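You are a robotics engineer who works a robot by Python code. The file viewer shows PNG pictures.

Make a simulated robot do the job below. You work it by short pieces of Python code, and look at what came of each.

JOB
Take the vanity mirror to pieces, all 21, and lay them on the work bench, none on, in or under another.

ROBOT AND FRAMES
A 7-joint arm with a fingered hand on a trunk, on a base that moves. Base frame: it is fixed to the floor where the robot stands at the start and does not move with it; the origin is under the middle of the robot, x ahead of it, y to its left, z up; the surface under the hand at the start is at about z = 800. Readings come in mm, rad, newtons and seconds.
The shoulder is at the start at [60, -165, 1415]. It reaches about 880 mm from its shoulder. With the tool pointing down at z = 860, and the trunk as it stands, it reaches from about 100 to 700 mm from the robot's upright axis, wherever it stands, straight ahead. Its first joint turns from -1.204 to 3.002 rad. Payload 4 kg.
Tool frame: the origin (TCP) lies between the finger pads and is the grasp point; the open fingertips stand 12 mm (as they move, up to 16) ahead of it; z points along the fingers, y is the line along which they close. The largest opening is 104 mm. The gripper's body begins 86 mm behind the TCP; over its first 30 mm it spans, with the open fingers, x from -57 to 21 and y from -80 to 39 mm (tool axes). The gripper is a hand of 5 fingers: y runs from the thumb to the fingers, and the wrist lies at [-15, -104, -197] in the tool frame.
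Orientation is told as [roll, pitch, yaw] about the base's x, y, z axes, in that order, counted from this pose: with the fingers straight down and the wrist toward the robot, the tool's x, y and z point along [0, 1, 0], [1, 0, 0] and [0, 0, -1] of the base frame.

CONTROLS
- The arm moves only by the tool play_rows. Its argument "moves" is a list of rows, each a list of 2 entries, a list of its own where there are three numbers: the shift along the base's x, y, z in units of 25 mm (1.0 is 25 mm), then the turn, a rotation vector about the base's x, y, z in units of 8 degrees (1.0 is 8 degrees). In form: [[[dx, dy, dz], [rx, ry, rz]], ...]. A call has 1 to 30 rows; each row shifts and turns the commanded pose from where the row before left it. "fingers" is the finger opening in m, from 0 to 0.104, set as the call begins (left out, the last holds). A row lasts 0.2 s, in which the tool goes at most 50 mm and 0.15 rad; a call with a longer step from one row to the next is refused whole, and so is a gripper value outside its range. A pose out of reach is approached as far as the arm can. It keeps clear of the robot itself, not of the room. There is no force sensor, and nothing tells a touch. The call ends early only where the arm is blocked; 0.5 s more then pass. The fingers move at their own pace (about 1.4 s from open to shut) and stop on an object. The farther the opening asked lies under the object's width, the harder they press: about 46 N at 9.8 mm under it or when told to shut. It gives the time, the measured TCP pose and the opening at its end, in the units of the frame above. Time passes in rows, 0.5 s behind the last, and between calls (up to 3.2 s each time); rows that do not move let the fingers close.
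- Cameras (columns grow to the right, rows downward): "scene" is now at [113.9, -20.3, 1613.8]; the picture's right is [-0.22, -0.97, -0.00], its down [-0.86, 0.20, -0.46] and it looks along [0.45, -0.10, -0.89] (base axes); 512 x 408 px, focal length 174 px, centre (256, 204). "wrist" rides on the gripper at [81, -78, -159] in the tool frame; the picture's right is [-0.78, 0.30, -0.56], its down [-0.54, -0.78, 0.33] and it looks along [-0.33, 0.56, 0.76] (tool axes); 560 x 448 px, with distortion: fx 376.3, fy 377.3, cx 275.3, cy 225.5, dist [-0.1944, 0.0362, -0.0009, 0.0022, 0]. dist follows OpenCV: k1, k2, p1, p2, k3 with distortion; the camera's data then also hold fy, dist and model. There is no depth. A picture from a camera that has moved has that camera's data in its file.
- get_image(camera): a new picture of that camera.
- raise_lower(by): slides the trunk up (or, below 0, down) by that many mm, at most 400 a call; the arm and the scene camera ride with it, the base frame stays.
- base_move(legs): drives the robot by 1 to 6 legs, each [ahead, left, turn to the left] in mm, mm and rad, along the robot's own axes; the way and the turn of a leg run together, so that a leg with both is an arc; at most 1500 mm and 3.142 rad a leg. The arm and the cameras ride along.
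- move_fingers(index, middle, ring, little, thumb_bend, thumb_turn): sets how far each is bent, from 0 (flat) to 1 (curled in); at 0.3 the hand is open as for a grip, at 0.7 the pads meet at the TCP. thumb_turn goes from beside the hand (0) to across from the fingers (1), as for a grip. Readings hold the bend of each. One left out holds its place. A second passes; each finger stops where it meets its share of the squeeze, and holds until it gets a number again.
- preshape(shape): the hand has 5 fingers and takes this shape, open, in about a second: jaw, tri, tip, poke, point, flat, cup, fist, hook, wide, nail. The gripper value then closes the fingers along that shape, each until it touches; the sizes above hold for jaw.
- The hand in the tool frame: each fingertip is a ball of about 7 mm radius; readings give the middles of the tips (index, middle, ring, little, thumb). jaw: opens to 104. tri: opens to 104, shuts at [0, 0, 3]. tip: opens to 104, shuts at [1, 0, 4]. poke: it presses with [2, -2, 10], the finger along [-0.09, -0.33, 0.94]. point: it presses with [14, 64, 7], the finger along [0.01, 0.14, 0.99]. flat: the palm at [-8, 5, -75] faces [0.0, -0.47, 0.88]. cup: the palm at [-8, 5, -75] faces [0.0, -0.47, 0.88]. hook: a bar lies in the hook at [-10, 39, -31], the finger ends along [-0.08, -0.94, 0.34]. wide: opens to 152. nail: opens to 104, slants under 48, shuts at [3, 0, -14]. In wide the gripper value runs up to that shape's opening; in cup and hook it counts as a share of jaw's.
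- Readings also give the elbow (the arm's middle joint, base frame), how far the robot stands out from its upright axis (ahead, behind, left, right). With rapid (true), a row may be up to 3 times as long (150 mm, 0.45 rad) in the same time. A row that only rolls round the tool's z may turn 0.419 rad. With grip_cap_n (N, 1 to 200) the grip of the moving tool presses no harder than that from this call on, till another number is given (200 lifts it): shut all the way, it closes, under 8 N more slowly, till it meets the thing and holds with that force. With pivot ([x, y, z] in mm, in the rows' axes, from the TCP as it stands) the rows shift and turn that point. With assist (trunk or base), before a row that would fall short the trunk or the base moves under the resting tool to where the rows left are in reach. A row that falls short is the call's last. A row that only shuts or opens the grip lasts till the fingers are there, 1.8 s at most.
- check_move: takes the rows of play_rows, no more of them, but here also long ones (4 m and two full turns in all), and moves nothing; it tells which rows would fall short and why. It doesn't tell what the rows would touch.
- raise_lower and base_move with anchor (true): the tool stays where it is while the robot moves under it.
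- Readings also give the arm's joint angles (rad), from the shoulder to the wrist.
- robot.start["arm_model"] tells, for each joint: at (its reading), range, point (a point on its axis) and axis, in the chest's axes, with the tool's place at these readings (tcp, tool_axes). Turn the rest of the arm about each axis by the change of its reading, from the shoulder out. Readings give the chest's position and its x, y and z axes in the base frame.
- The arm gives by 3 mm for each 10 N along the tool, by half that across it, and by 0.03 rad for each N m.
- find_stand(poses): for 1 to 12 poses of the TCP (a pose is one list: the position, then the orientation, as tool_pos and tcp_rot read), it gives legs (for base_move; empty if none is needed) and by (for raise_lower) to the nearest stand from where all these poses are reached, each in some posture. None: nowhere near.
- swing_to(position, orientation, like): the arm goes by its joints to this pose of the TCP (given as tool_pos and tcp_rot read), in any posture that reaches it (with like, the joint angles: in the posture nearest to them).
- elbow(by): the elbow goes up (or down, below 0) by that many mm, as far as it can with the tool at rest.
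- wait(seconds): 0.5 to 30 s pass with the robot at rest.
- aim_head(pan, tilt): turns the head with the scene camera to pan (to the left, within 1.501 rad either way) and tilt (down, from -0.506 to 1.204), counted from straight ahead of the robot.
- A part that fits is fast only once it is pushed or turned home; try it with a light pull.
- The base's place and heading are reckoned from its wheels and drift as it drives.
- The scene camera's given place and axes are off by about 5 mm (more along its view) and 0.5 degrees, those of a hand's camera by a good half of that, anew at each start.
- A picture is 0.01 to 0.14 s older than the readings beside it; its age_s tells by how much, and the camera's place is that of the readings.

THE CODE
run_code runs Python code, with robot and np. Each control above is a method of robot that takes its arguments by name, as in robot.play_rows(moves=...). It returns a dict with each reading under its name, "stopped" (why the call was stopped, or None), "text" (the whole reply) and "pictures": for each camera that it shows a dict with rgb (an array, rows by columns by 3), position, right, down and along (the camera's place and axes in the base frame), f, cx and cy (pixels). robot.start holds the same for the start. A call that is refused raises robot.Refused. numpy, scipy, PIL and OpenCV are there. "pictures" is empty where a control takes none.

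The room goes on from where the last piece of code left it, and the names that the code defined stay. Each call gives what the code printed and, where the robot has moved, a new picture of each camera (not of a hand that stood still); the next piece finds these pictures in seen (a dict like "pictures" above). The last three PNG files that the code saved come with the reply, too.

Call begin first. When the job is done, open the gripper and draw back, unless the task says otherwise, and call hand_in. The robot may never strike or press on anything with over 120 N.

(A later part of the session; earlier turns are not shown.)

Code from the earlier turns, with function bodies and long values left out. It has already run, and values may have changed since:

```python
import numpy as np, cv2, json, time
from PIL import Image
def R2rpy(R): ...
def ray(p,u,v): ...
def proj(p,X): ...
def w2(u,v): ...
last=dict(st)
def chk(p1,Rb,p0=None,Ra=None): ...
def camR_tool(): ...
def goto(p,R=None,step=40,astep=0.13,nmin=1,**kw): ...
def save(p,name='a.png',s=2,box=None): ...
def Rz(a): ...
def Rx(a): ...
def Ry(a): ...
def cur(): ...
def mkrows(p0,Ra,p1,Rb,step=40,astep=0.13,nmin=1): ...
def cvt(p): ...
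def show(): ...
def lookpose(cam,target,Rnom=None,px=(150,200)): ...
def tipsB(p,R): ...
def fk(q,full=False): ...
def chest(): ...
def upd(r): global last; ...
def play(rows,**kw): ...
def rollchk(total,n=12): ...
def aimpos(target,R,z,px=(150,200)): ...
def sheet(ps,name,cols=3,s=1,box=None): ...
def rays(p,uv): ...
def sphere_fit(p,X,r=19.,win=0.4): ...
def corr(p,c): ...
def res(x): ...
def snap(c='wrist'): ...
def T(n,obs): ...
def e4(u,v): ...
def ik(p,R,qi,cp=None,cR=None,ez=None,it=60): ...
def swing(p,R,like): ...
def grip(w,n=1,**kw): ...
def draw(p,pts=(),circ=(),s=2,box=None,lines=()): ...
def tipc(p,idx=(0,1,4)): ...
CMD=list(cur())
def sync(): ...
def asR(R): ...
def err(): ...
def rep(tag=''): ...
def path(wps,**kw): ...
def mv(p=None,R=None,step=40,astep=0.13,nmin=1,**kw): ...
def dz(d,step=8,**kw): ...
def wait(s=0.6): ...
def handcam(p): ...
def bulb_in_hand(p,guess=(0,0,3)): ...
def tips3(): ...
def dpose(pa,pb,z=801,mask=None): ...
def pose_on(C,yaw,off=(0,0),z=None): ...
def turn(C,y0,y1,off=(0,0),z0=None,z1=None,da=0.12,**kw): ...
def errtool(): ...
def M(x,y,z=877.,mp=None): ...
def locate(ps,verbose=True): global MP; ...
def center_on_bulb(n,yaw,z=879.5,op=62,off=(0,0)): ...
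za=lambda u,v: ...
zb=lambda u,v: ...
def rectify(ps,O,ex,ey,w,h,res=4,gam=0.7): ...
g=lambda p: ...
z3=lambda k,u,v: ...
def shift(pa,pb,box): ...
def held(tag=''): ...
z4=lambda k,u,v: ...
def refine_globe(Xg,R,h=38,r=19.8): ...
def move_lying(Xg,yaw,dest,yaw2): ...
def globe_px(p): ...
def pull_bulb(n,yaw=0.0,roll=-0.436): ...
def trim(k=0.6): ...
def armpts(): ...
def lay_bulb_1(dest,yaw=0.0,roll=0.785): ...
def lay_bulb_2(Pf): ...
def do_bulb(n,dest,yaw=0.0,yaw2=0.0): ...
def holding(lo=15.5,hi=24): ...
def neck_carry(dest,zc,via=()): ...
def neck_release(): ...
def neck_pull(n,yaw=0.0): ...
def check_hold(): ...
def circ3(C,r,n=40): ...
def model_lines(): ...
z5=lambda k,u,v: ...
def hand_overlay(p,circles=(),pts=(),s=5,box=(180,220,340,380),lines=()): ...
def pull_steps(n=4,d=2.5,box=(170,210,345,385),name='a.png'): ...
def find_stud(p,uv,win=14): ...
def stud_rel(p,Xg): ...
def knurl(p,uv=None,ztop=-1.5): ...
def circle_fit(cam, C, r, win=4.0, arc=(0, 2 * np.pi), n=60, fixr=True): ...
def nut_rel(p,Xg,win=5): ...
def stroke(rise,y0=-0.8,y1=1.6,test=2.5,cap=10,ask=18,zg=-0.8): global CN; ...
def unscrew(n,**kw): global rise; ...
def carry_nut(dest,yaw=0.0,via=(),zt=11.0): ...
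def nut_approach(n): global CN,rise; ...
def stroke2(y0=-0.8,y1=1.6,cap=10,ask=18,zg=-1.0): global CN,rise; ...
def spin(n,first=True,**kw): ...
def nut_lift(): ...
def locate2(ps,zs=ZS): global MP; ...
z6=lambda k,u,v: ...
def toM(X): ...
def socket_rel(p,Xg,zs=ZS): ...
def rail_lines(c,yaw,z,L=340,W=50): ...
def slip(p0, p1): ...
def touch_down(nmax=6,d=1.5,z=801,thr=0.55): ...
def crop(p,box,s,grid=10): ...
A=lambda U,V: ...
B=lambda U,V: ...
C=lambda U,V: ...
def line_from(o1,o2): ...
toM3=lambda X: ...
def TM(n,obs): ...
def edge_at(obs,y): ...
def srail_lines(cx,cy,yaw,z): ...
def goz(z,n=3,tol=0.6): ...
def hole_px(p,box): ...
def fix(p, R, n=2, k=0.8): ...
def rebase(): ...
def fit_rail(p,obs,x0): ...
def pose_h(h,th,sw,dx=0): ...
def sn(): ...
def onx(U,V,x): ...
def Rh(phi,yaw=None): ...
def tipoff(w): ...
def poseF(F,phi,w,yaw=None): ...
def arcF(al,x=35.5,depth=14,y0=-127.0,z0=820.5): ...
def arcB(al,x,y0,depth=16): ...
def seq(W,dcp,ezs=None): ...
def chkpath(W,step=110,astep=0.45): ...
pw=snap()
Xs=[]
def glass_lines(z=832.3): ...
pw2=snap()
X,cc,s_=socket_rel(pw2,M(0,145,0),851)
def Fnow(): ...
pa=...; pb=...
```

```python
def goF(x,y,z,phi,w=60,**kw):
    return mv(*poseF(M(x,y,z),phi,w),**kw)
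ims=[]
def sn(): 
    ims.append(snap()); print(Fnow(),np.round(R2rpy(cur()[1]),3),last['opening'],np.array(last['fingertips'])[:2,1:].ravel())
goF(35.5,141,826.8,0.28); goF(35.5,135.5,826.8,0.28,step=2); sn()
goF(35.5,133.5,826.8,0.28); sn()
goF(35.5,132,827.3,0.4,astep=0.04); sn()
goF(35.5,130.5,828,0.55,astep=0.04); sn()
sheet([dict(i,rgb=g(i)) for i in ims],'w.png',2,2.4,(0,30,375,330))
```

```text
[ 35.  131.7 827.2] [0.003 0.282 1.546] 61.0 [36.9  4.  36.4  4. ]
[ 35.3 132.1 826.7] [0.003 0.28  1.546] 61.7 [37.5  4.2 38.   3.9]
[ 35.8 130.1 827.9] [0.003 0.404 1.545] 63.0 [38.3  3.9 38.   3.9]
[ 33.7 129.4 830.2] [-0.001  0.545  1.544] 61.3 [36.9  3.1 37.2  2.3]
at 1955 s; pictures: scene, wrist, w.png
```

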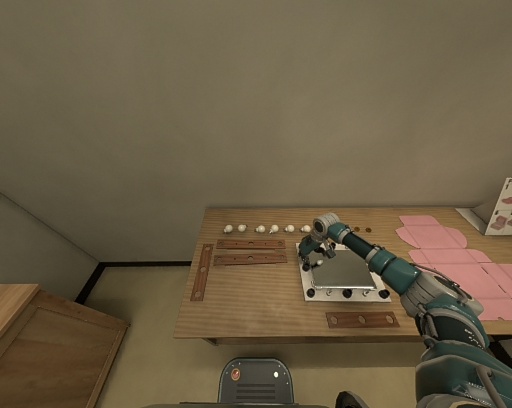

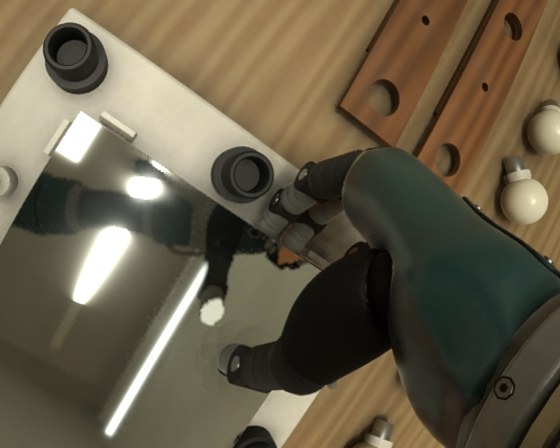

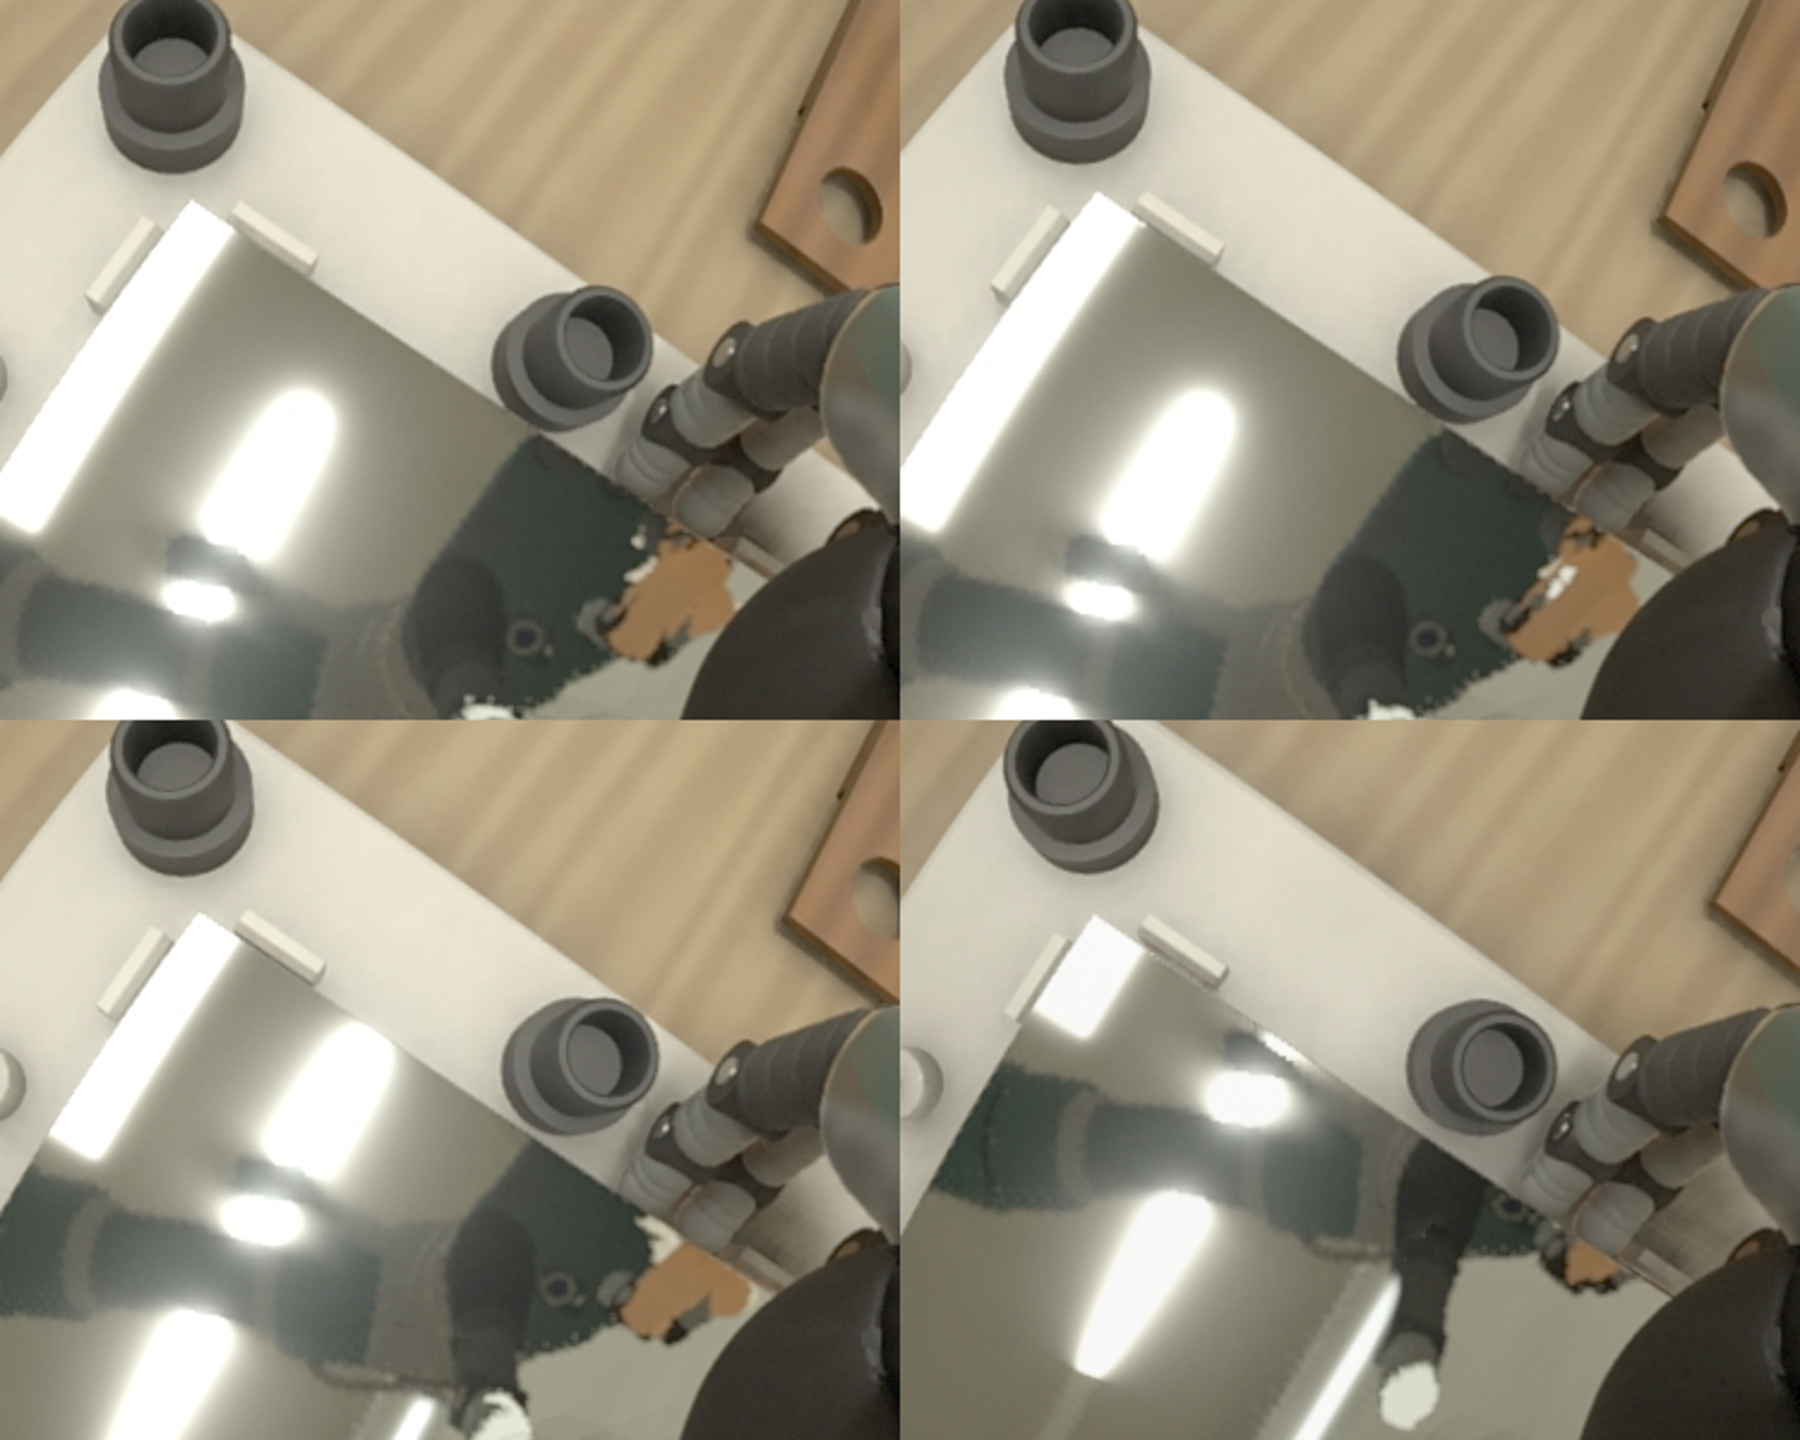

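```python
from scipy import ndimage as ndi
def blob(p,guess_n=np.array([0,0,1.])):
    u0=proj(p,p['position']-100*guess_n)[0]
    a=p['rgb'].min(2)>235; lab,n=ndi.label(a)
    if n==0: return None
    cs=np.array(ndi.center_of_mass(a,lab,range(1,n+1)))[:,::-1]; sz=ndi.sum(a,lab,range(1,n+1))
    d=np.linalg.norm(cs-u0,axis=1)+1e3*(sz<40); i=d.argmin(); r=-ray(p,*cs[i]); r/=np.linalg.norm(r)
    return u0.round(1),cs[i].round(1),sz[i],r.round(4)
for p in [pw,pw2,pb]+ims: print(blob(p))
Image.fromarray(np.hstack([crop(p,(215,160,335,290),7) for p in (ims[1],ims[3])])).save('w.png')
```

```text
(array([ 91.1, 267.8]), array([ 80.5, 280.6]), np.float64(447.0), array([0.007, 0.04 , 0.999]))
(array([ 92.2, 263.5]), array([ 82.4, 279.1]), np.float64(505.0), array([0.002, 0.045, 0.999]))
(array([ 92.4, 264.3]), array([ 82.5, 280.3]), np.float64(413.0), array([0.002, 0.046, 0.999]))
(array([ 92.8, 264. ]), array([ 82.6, 279.7]), np.float64(361.0), array([0.003, 0.046, 0.999]))
(array([ 92.4, 264.6]), array([ 82.8, 279.7]), np.float64(307.0), array([0.002, 0.044, 0.999]))
(array([117.5, 222.7]), array([108.6, 237.9]), np.float64(548.0), array([-0.   ,  0.044,  0.999]))
(array([147.9, 176.1]), array([144.1, 187.4]), np.float64(544.0), array([-0.007,  0.03 ,  1.   ]))
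at 1955 s; pictures: w.png
```

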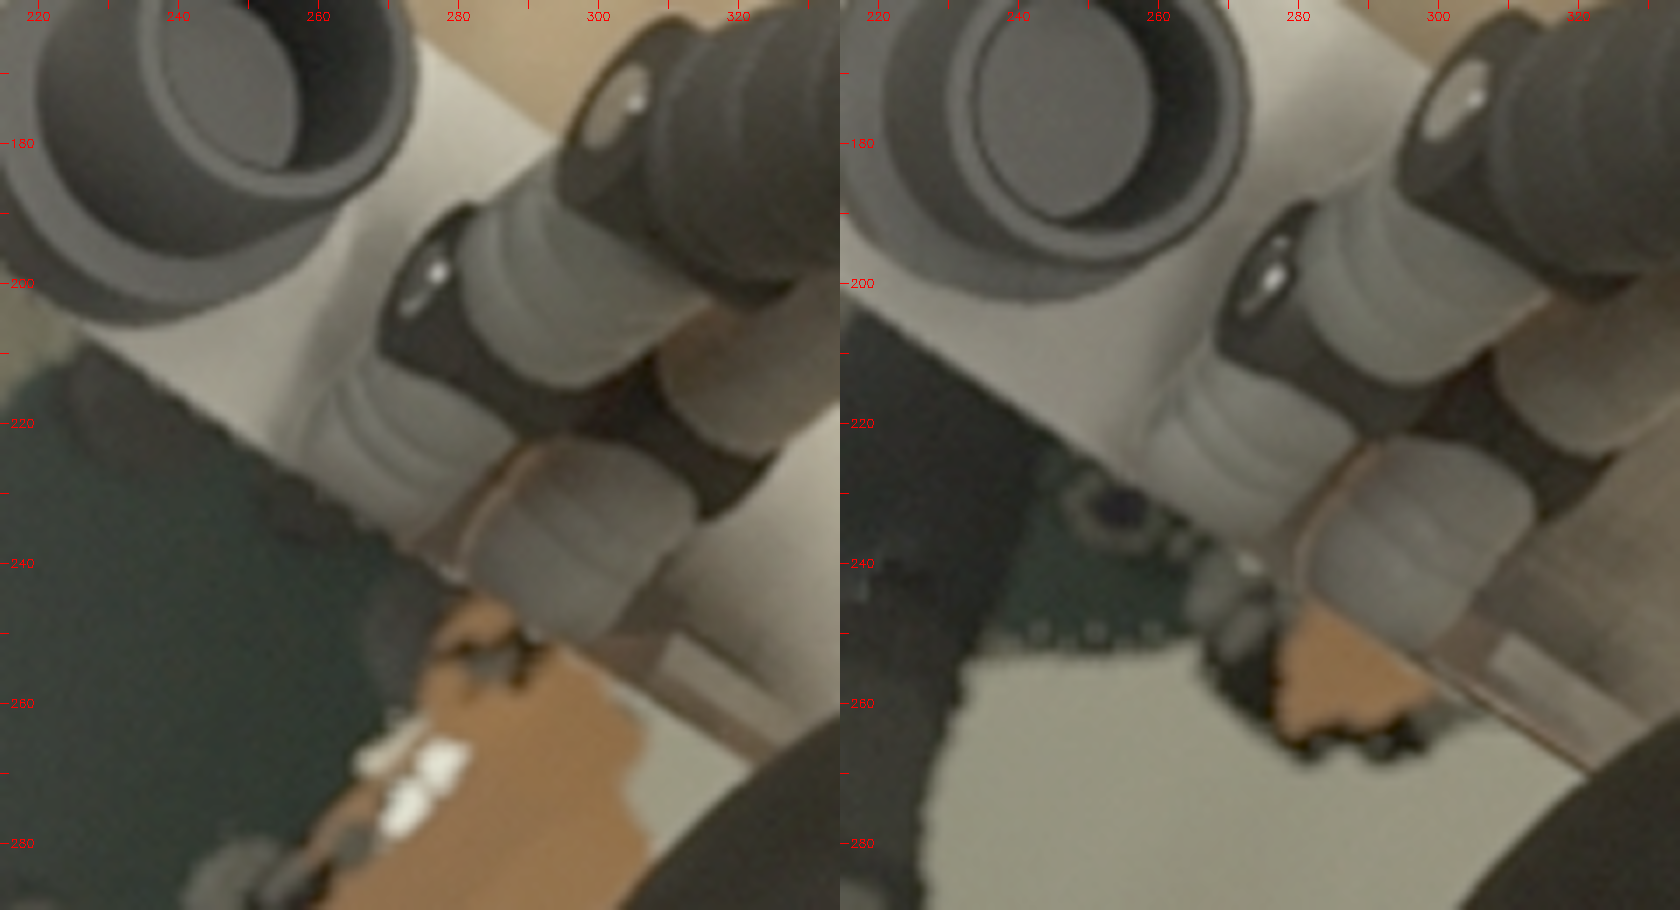

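```python
def refl_dir(p,u,v):
    r=ray(p,u,v); r=r/np.linalg.norm(r); return r
def lamp_end(p,u,v,rad=14):
    a=(p['rgb'].min(2)>235); vv,uu=np.mgrid[:448,:560]; m=a&((uu-u)**2+(vv-v)**2<rad**2)
    d=rays(p,np.stack([uu[m],vv[m]],1)); d/=np.linalg.norm(d,axis=1)[:,None]; k=np.argsort(d[:,1])[:8]; return d[k].mean(0).round(4)
print(lamp_end(pw2,20,411),lamp_end(ims[1],20,411),lamp_end(ims[2],47,360),lamp_end(ims[3],80,302))
save(g(ims[2]),'w.png',2)
```

```text
[-0.003 -0.38  -0.925] [-0.004 -0.378 -0.926] [-0.002 -0.379 -0.926] [ 0.006 -0.35  -0.937]
at 1955 s; pictures: w.png
```

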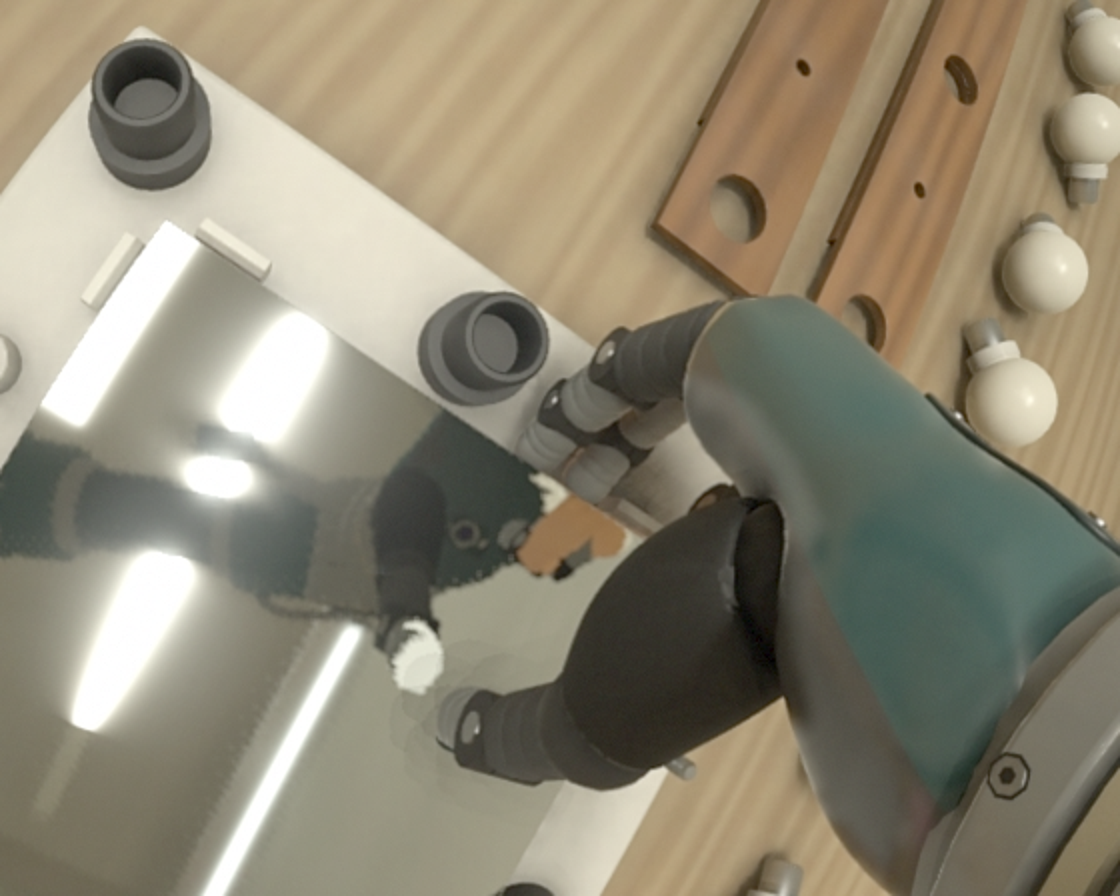

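```python
ims=[]
goF(35.5,129,828.5,0.75,astep=0.04); sn()
goF(35.5,127,829,0.95,astep=0.04); sn()
goF(35.5,124.5,829.5,1.13,astep=0.04); sn(); rep()
goF(35.5,121,830,1.15,step=1.2); sn(); rep()
sheet([dict(i,rgb=g(i)) for i in ims],'w.png',2,2.2,(0,0,400,400))
```

```text
[ 34.6 129.8 829.1] [0.001 0.751 1.549] 61.1 [36.9  3.1 37.7  2.4]
[ 33.5 125.4 832.4] [0.003 0.949 1.548] 60.2 [35.7  2.8 36.2  3. ]
[ 34.6 122.5 830.1] [-0.002  1.133  1.541] 61.7 [38.   4.2 37.1  5.5]
 p [617.6   8.1 866.2] rpy [-0.002  1.133  1.541] err [-1.2 -1.1  1.1] [-0.003 -0.001 -0.006] op 61.7 q [ 0.84  0.51 -1.32  1.26  0.66 -1.61 -0.74] ez 1155.8
[ 34.3 120.6 831.8] [0.002 1.147 1.548] 61.1 [37.4  3.2 37.3  3.6]
 p [617.8   5.6 867.2] rpy [0.002 1.147 1.548] err [-0.9 -0.9  1.3] [ 0.003  0.001 -0.003] op 61.1 q [ 0.84  0.51 -1.33  1.25  0.65 -1.62 -0.74] ez 1154.4
at 1962 s; pictures: scene, wrist, w.png
```

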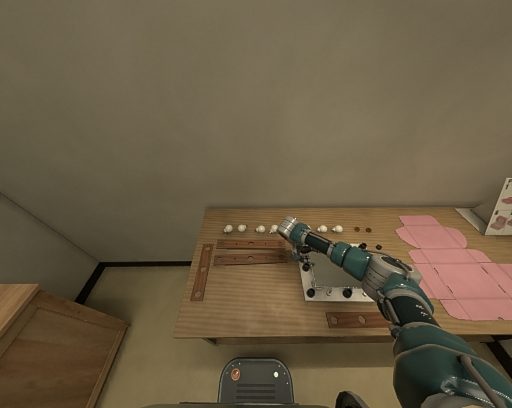

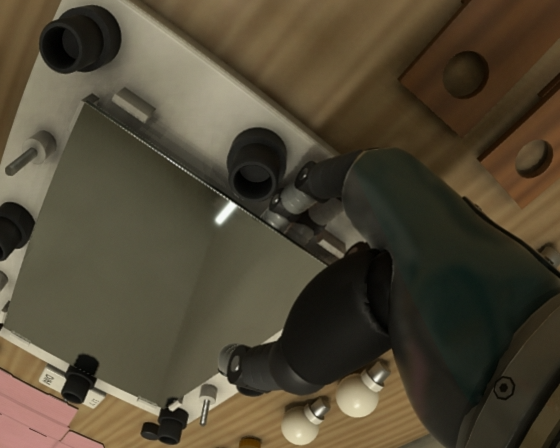

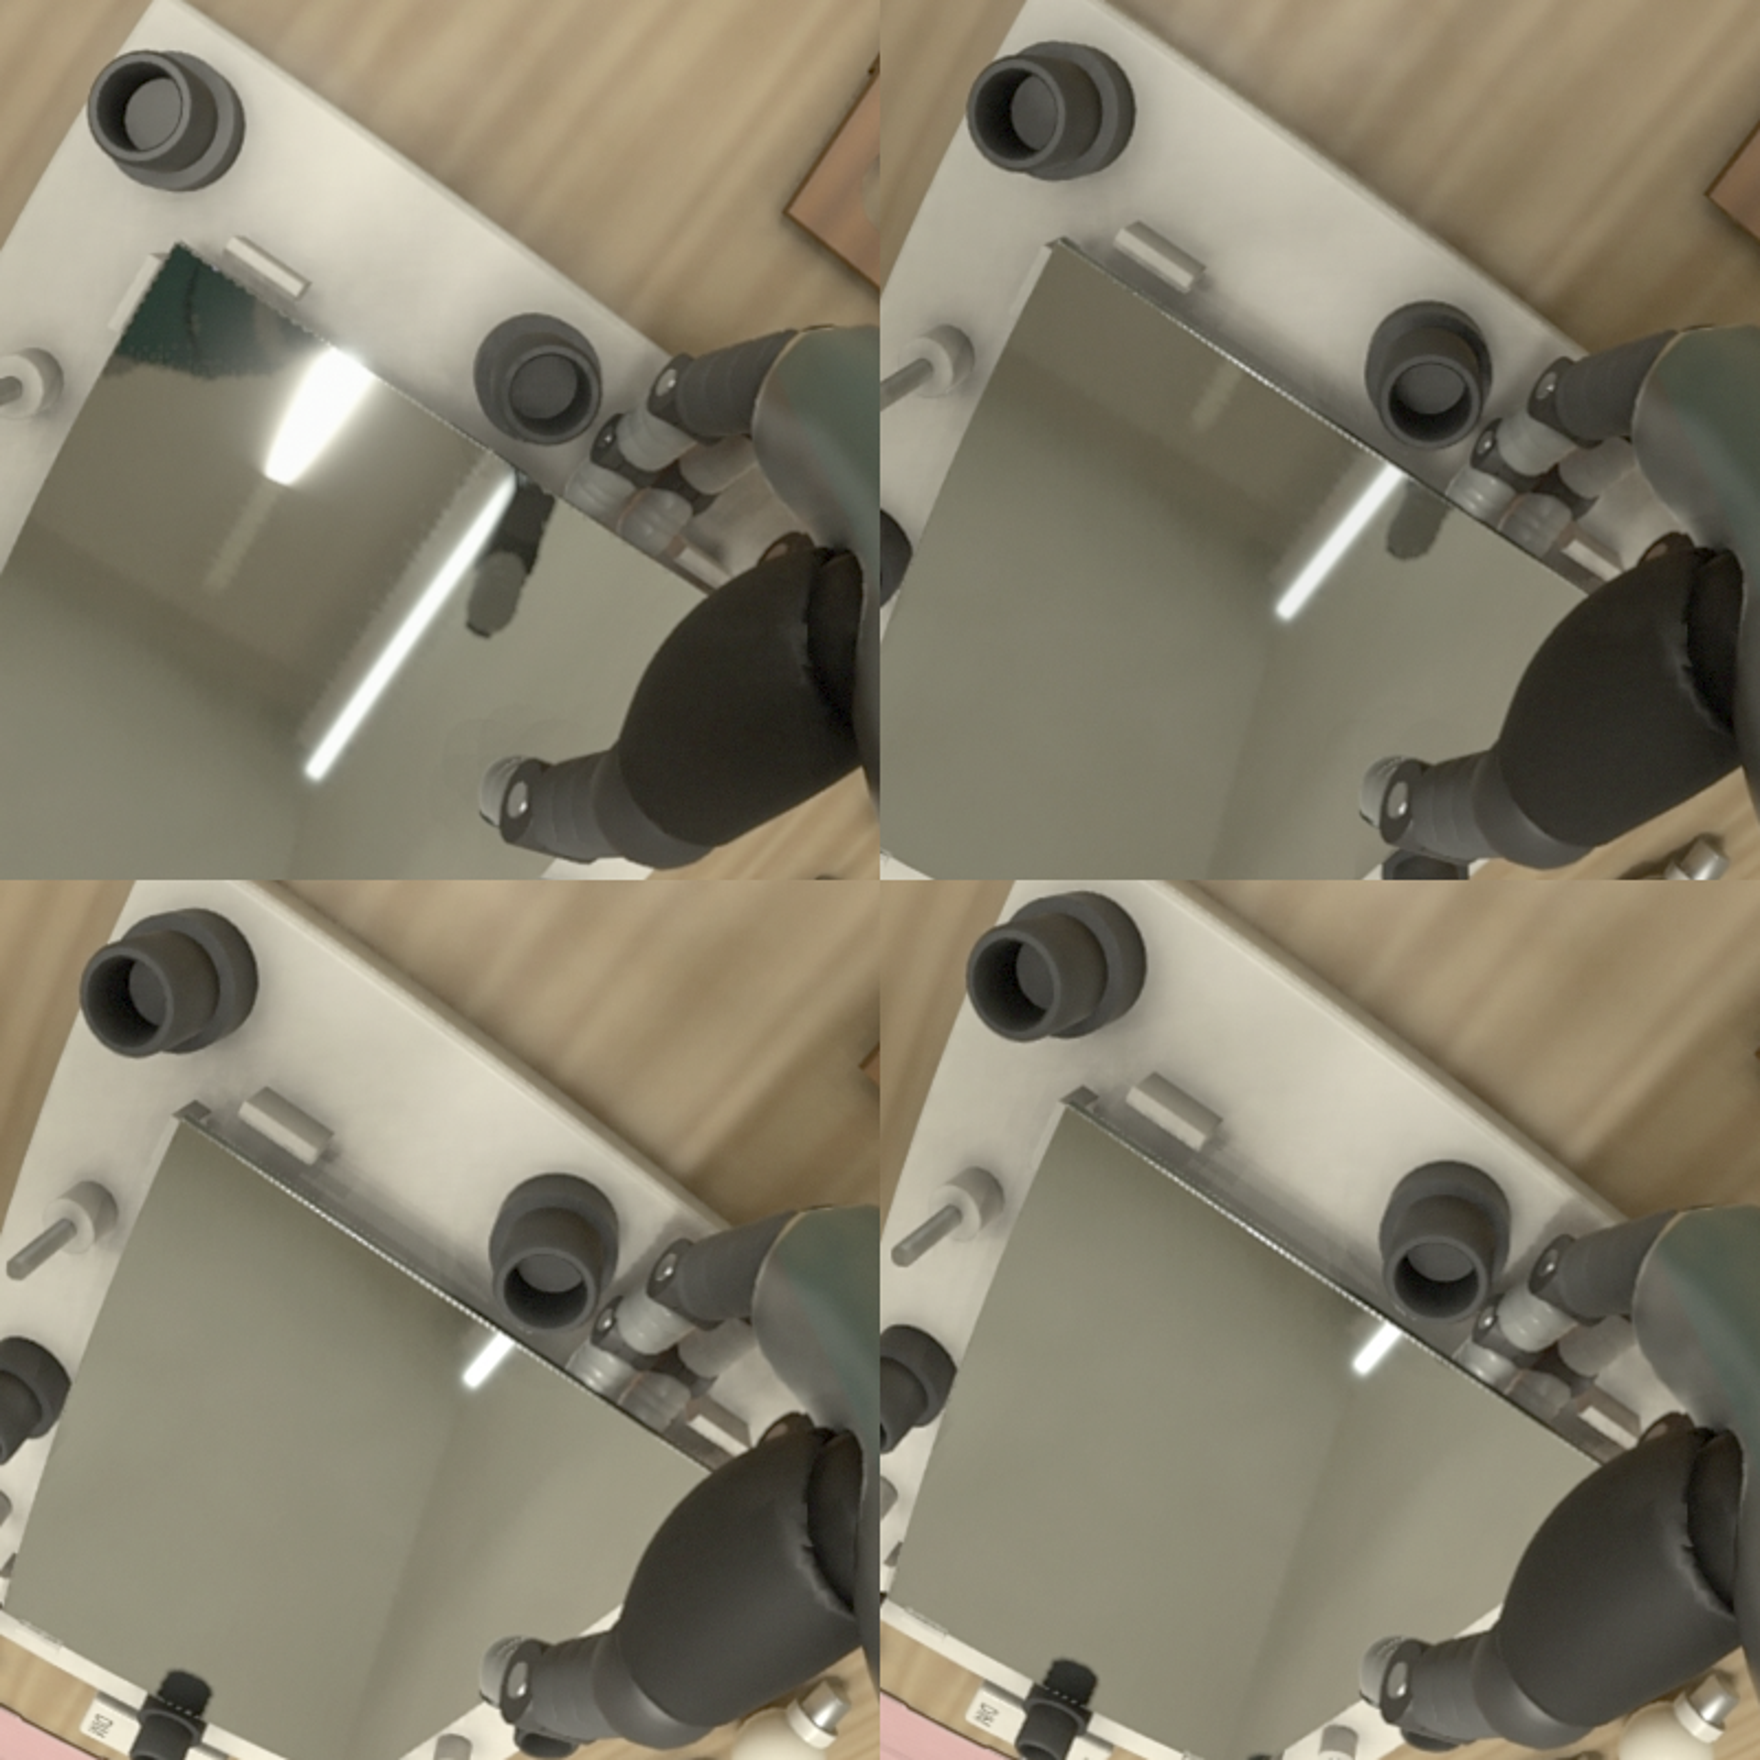

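```python
def glassM(al,y0=-128,z0=819,x0=-1):
    n=np.array([-np.sin(al),np.cos(al)])*3
    return [[M(x0+a*86,y0+r*np.cos(al)+n[0],z0+r*np.sin(al)+n[1]) for a,r in [(-1,0),(-1,252),(1,252),(1,0),(-1,0)]]]
def arcY(al,depth,y0=-128.0,z0=819.0):
    r=252-depth; return y0+r*np.cos(al)+7*np.sin(al),z0+r*np.sin(al)-7*np.cos(al)
ims=[]; ov=[]
for al,dep in [(0.10,6),(0.15,9),(0.22,11),(0.32,13)]:
    y,z=arcY(al,dep); goF(35.5,y+0.7,z-1.2,1.15,step=3); sn(); ov.append(draw(dict(ims[-1],rgb=g(ims[-1])),lines=glassM(al),s=2,box=(0,0,440,448)))
Image.fromarray(np.vstack([np.hstack(ov[:2]),np.hstack(ov[2:])])).save('w.png'); rep()
```

```text
[ 34.3 116.3 835.3] [0.001 1.149 1.547] 62.2 [36.6  4.2 39.   4.5]
[ 35.4 112.5 849. ] [0.001 1.149 1.55 ] 61.4 [37.3  4.4 37.8  3.5]
[ 33.9 107.9 865.1] [0.001 1.148 1.548] 61.1 [37.3  3.1 37.8  3.5]
[ 34.5  98.5 887.7] [0.001 1.147 1.547] 61.8 [36.4  3.6 37.1  3.4]
 p [617.4 -16.2 922.6] rpy [0.001 1.147 1.547] err [-1.  -3.5  0.4] [ 0.003  0.    -0.003] op 61.8 q [ 0.89  0.61 -1.29  1.41  0.7  -1.73 -0.76] ez 1176.5
at 1968 s; pictures: scene, wrist, w.png
```

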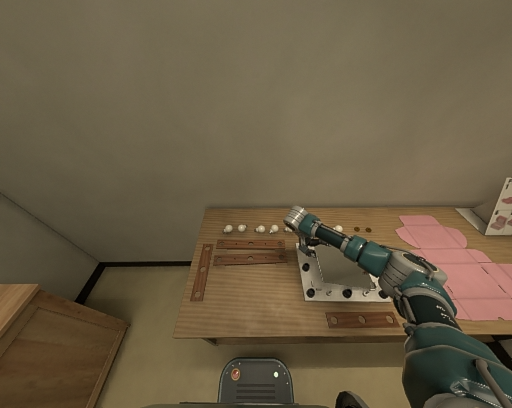

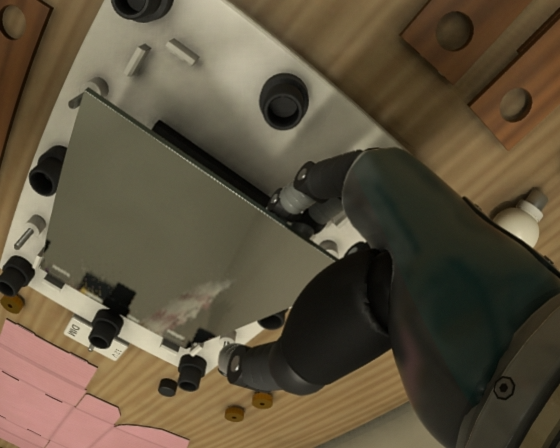

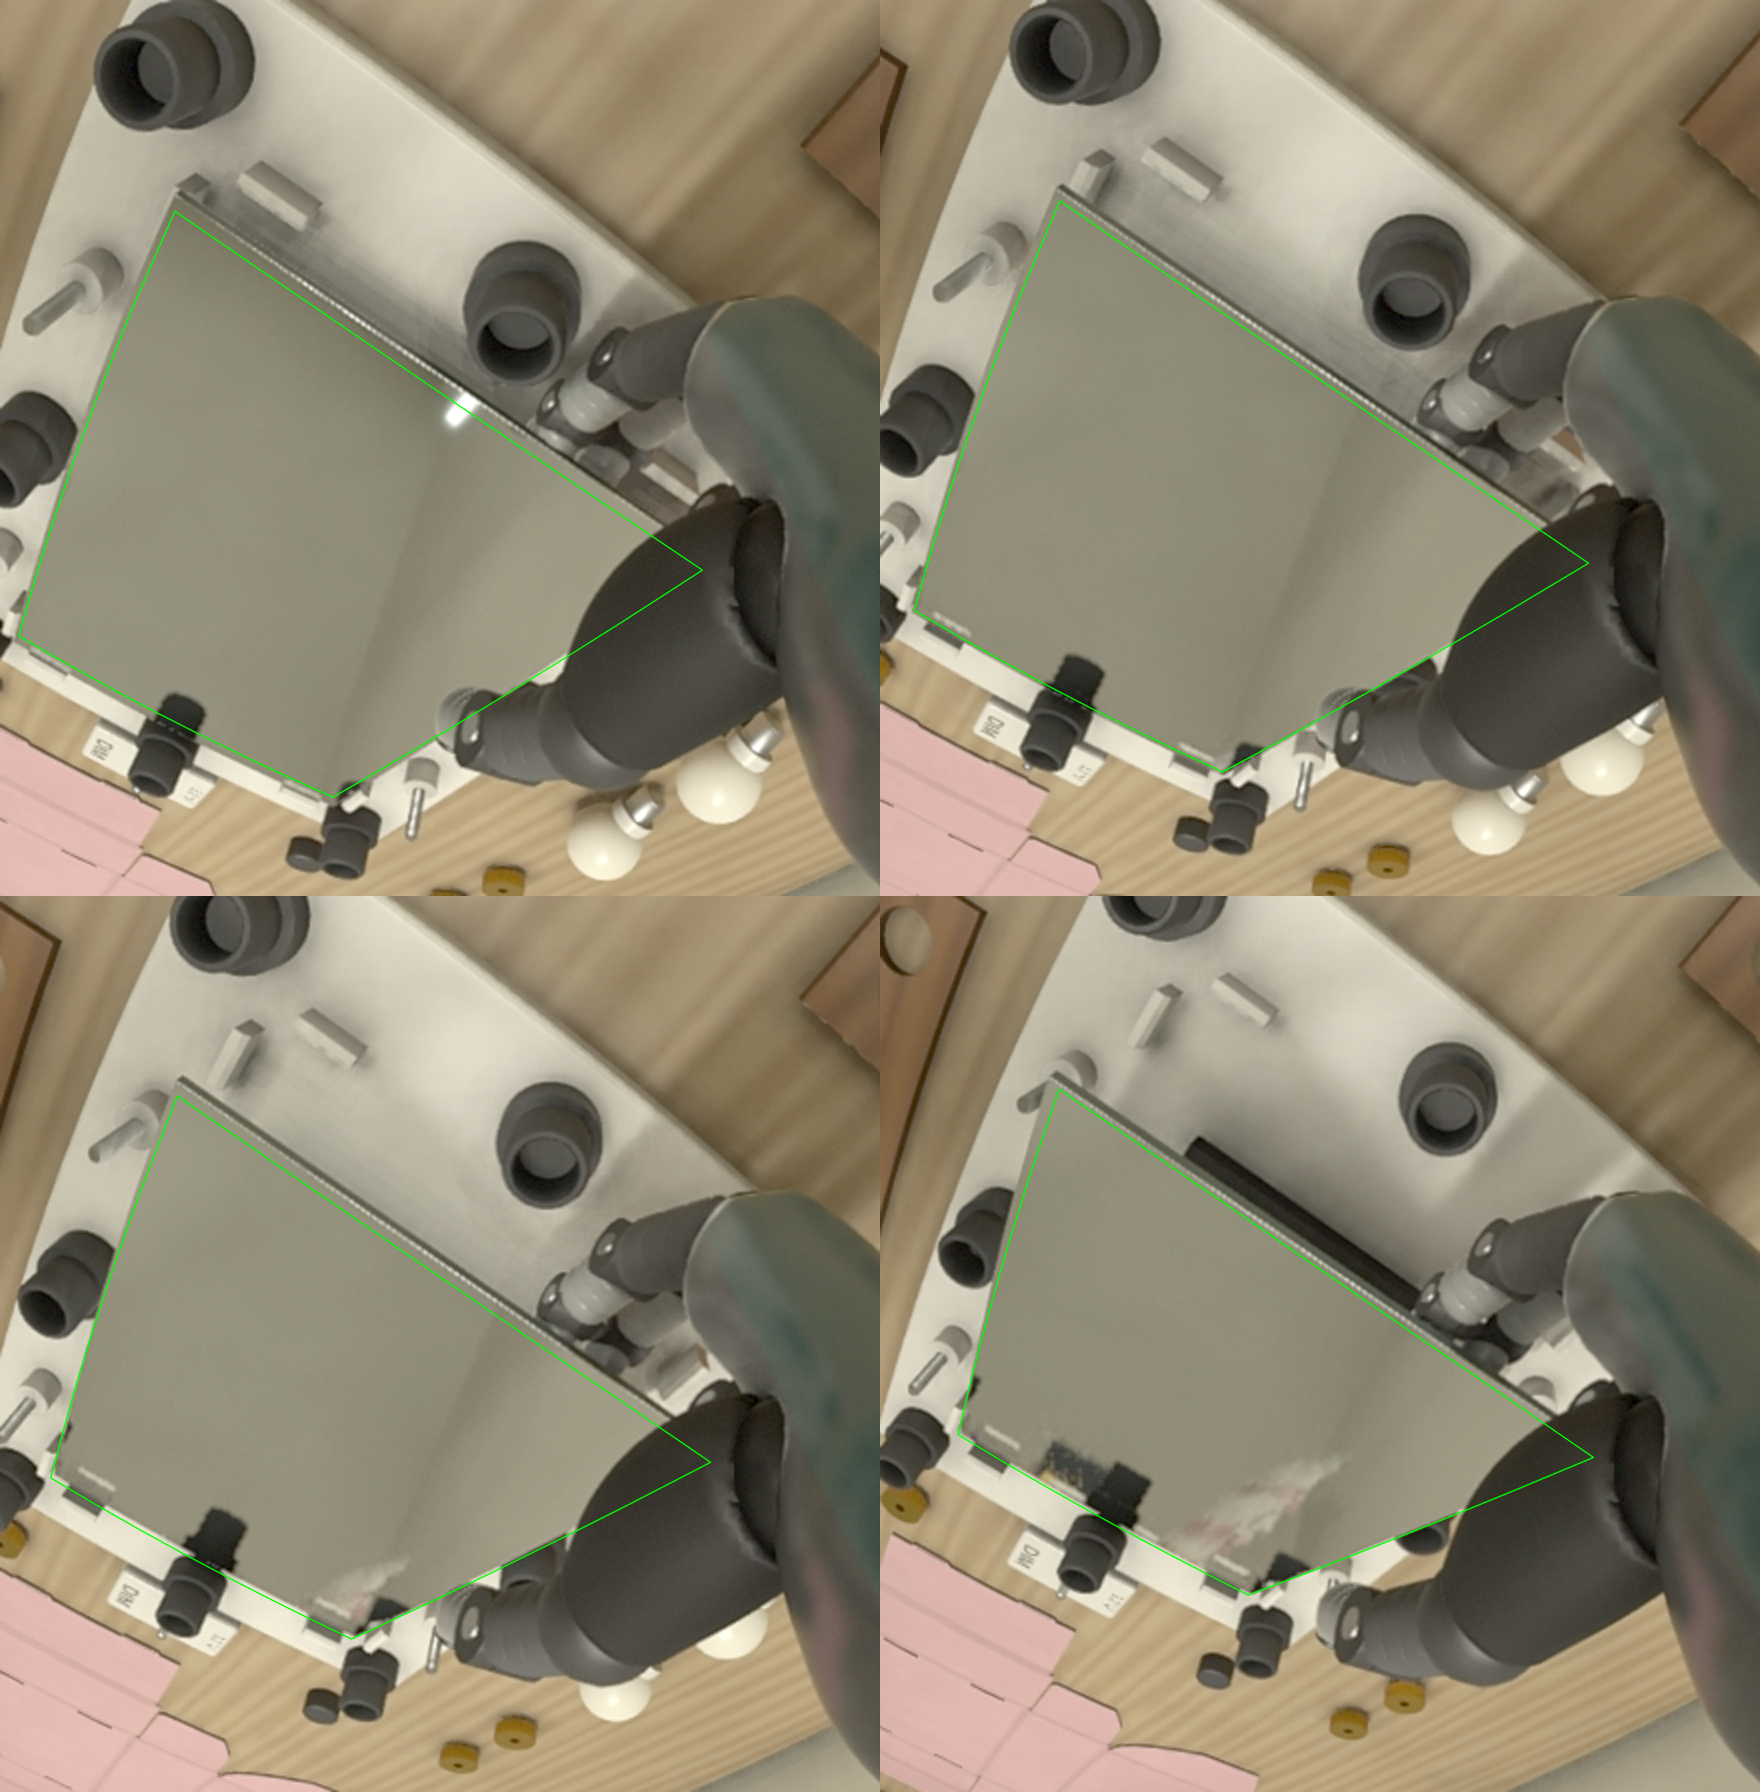

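```python
ims=[]; ov=[]
def sn2(al): sn(); ov.append(draw(dict(ims[-1],rgb=g(ims[-1])),lines=glassM(al),s=2,box=(0,0,440,448)))
y,z=arcY(0.38,12); goF(35.5,y+1.5,z-1,1.10,step=3); sn2(0.38)
for w,al in [(44,0.414),(28,0.448),(12,0.482)]:
    grip(w,3,grip_cap_n=8); sn2(al)
Image.fromarray(np.vstack([np.hstack(ov[:2]),np.hstack(ov[2:])])).save('w.png'); rep(); print(np.round(tips3(),1))
```

```text
[ 33.2  95.7 902. ] [-0.007  1.104  1.54 ] 61.0 [37.1  2.9 36.4  4.3]
[ 35.2  92.3 908.5] [0.001 1.104 1.545] 43.3 [29.1  4.1 29.2  3.9]
[ 34.6  88.9 914.6] [0.001 1.104 1.545] 27.0 [22.   5.1 22.3  4.3]
[ 35.4  85.6 924.1] [0.001 1.104 1.545] 13.6 [11.9  3.2 12.7  2.2]
 p [617.4 -20.4 936.3] rpy [0.001 1.104 1.545] err [-0.8 -3.1  0.5] [-0.004  0.001 -0.005] op 13.6 q [ 0.9   0.65 -1.25  1.46  0.74 -1.73 -0.78] ez 1183.2
[[ 8.  11.9  3.2]
 [-9.3 12.7  2.2]
 [ 0.8 -2.9 -0.5]]
at 1976 s; pictures: scene, wrist, w.png
```

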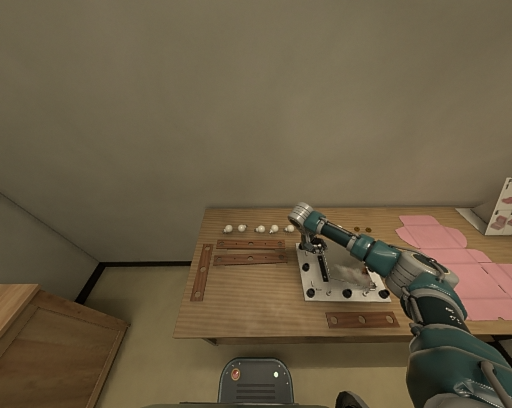

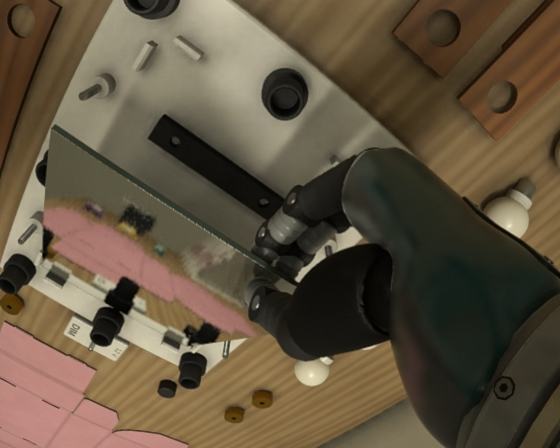

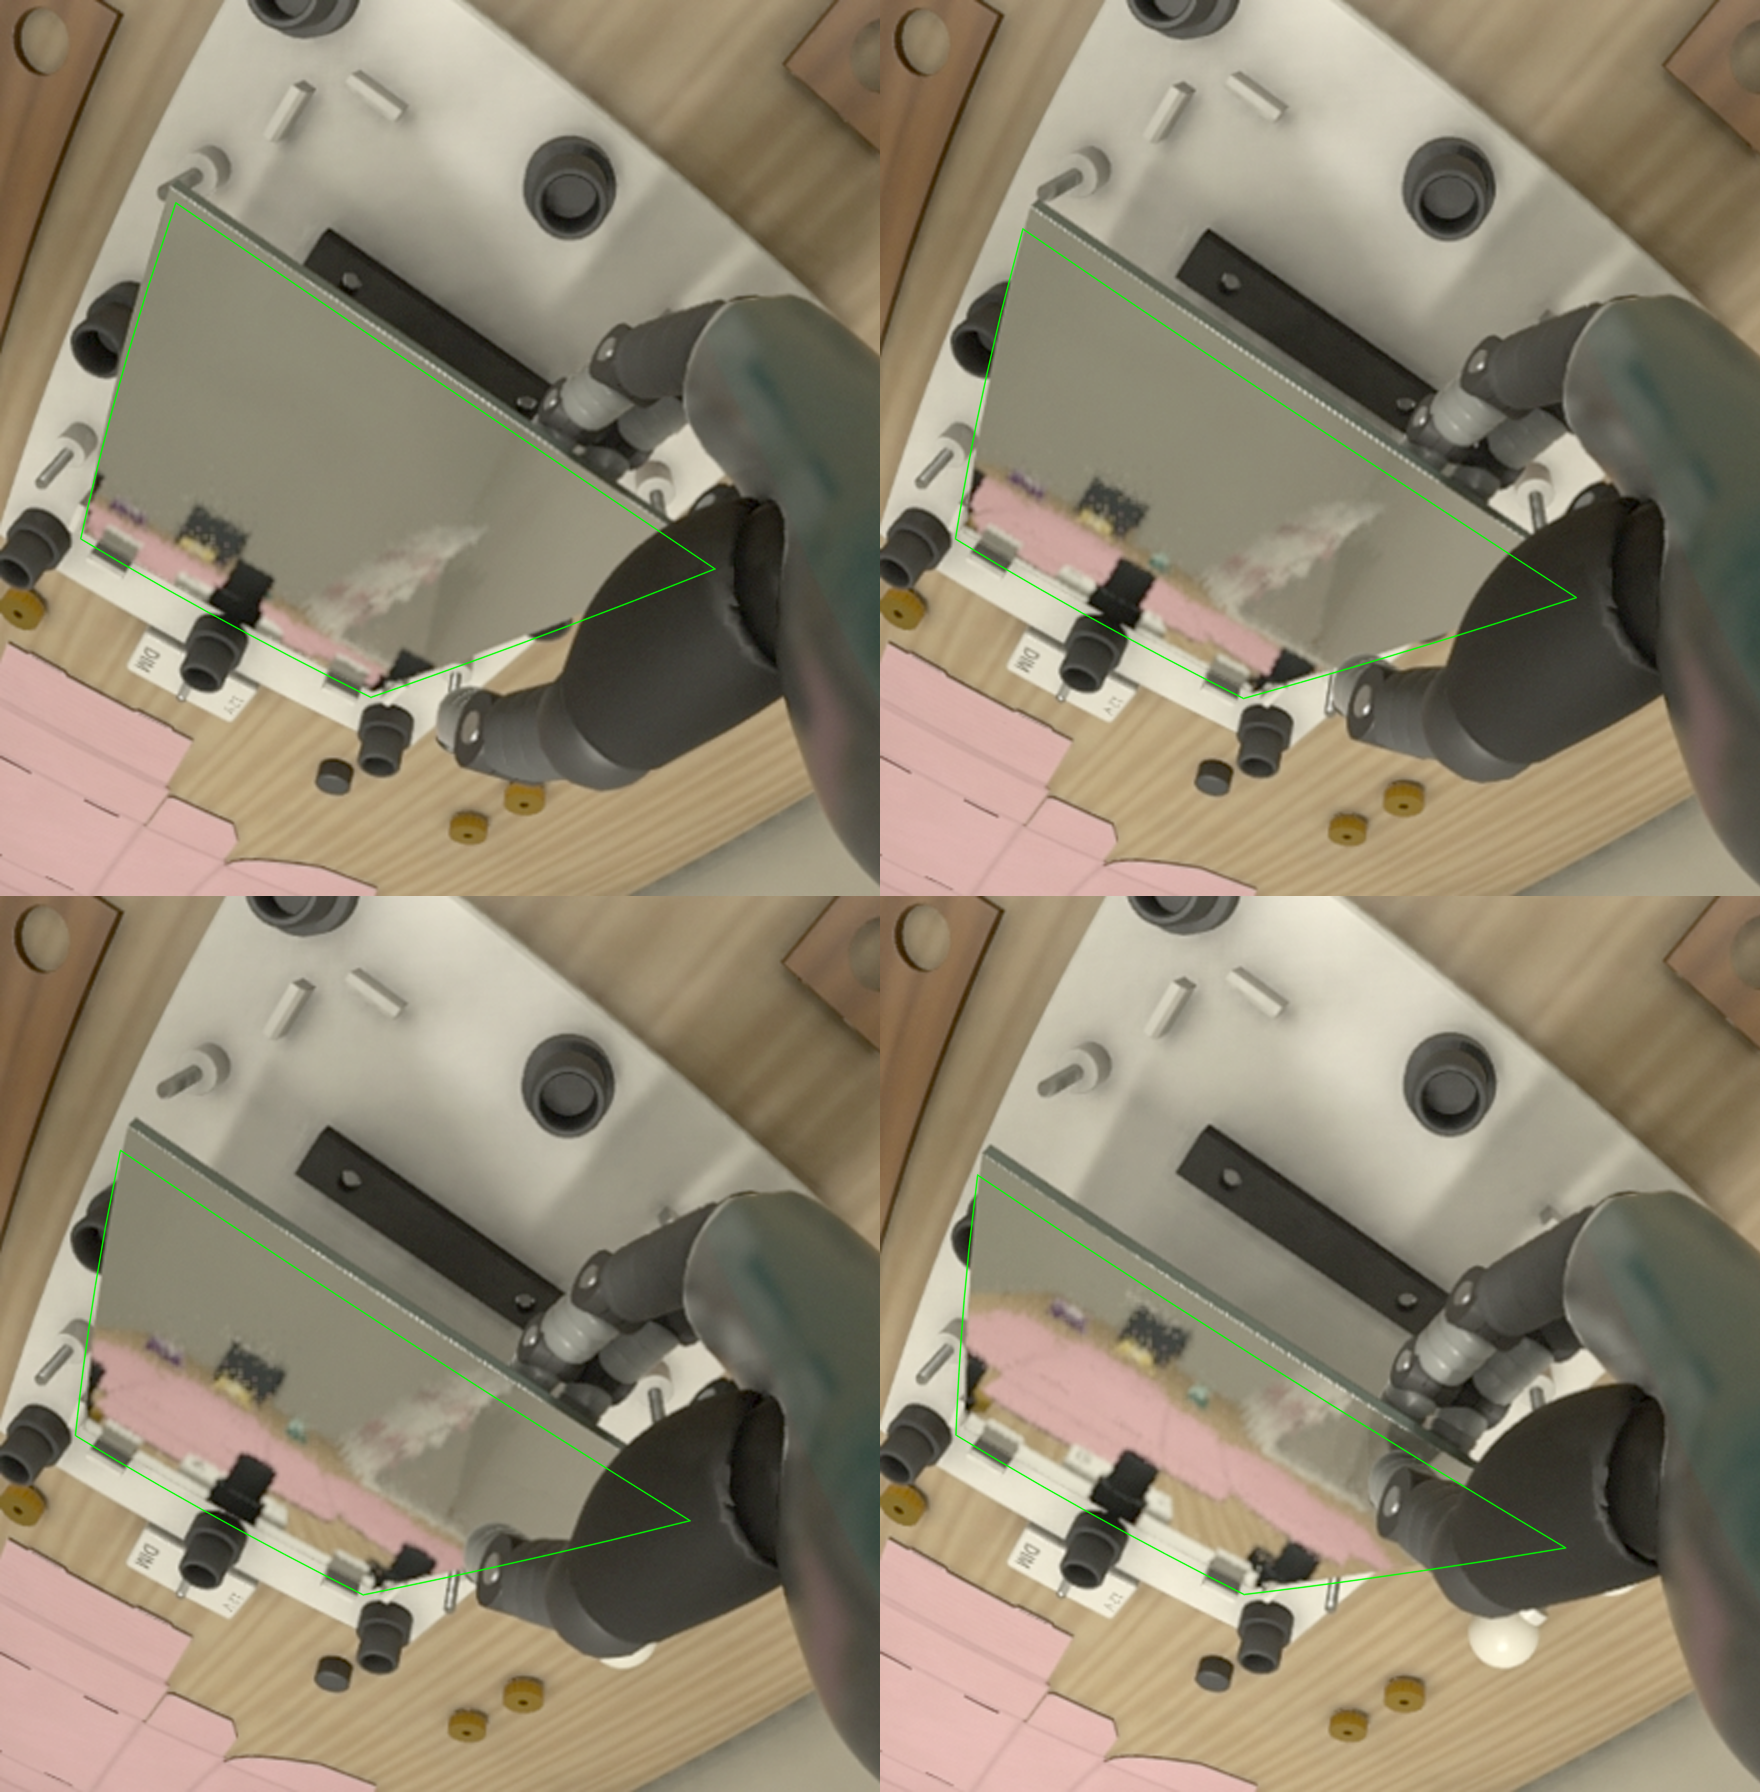

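```python
pw=ims[-1]
Image.fromarray(crop(pw,(0,110,330,400),5)).save('w.png')
ps=snap('scene'); Image.fromarray(crop(ps,(285,195,410,320),9)).save('s.png')
```

```text
at 1976 s; pictures: w.png, s.png
```

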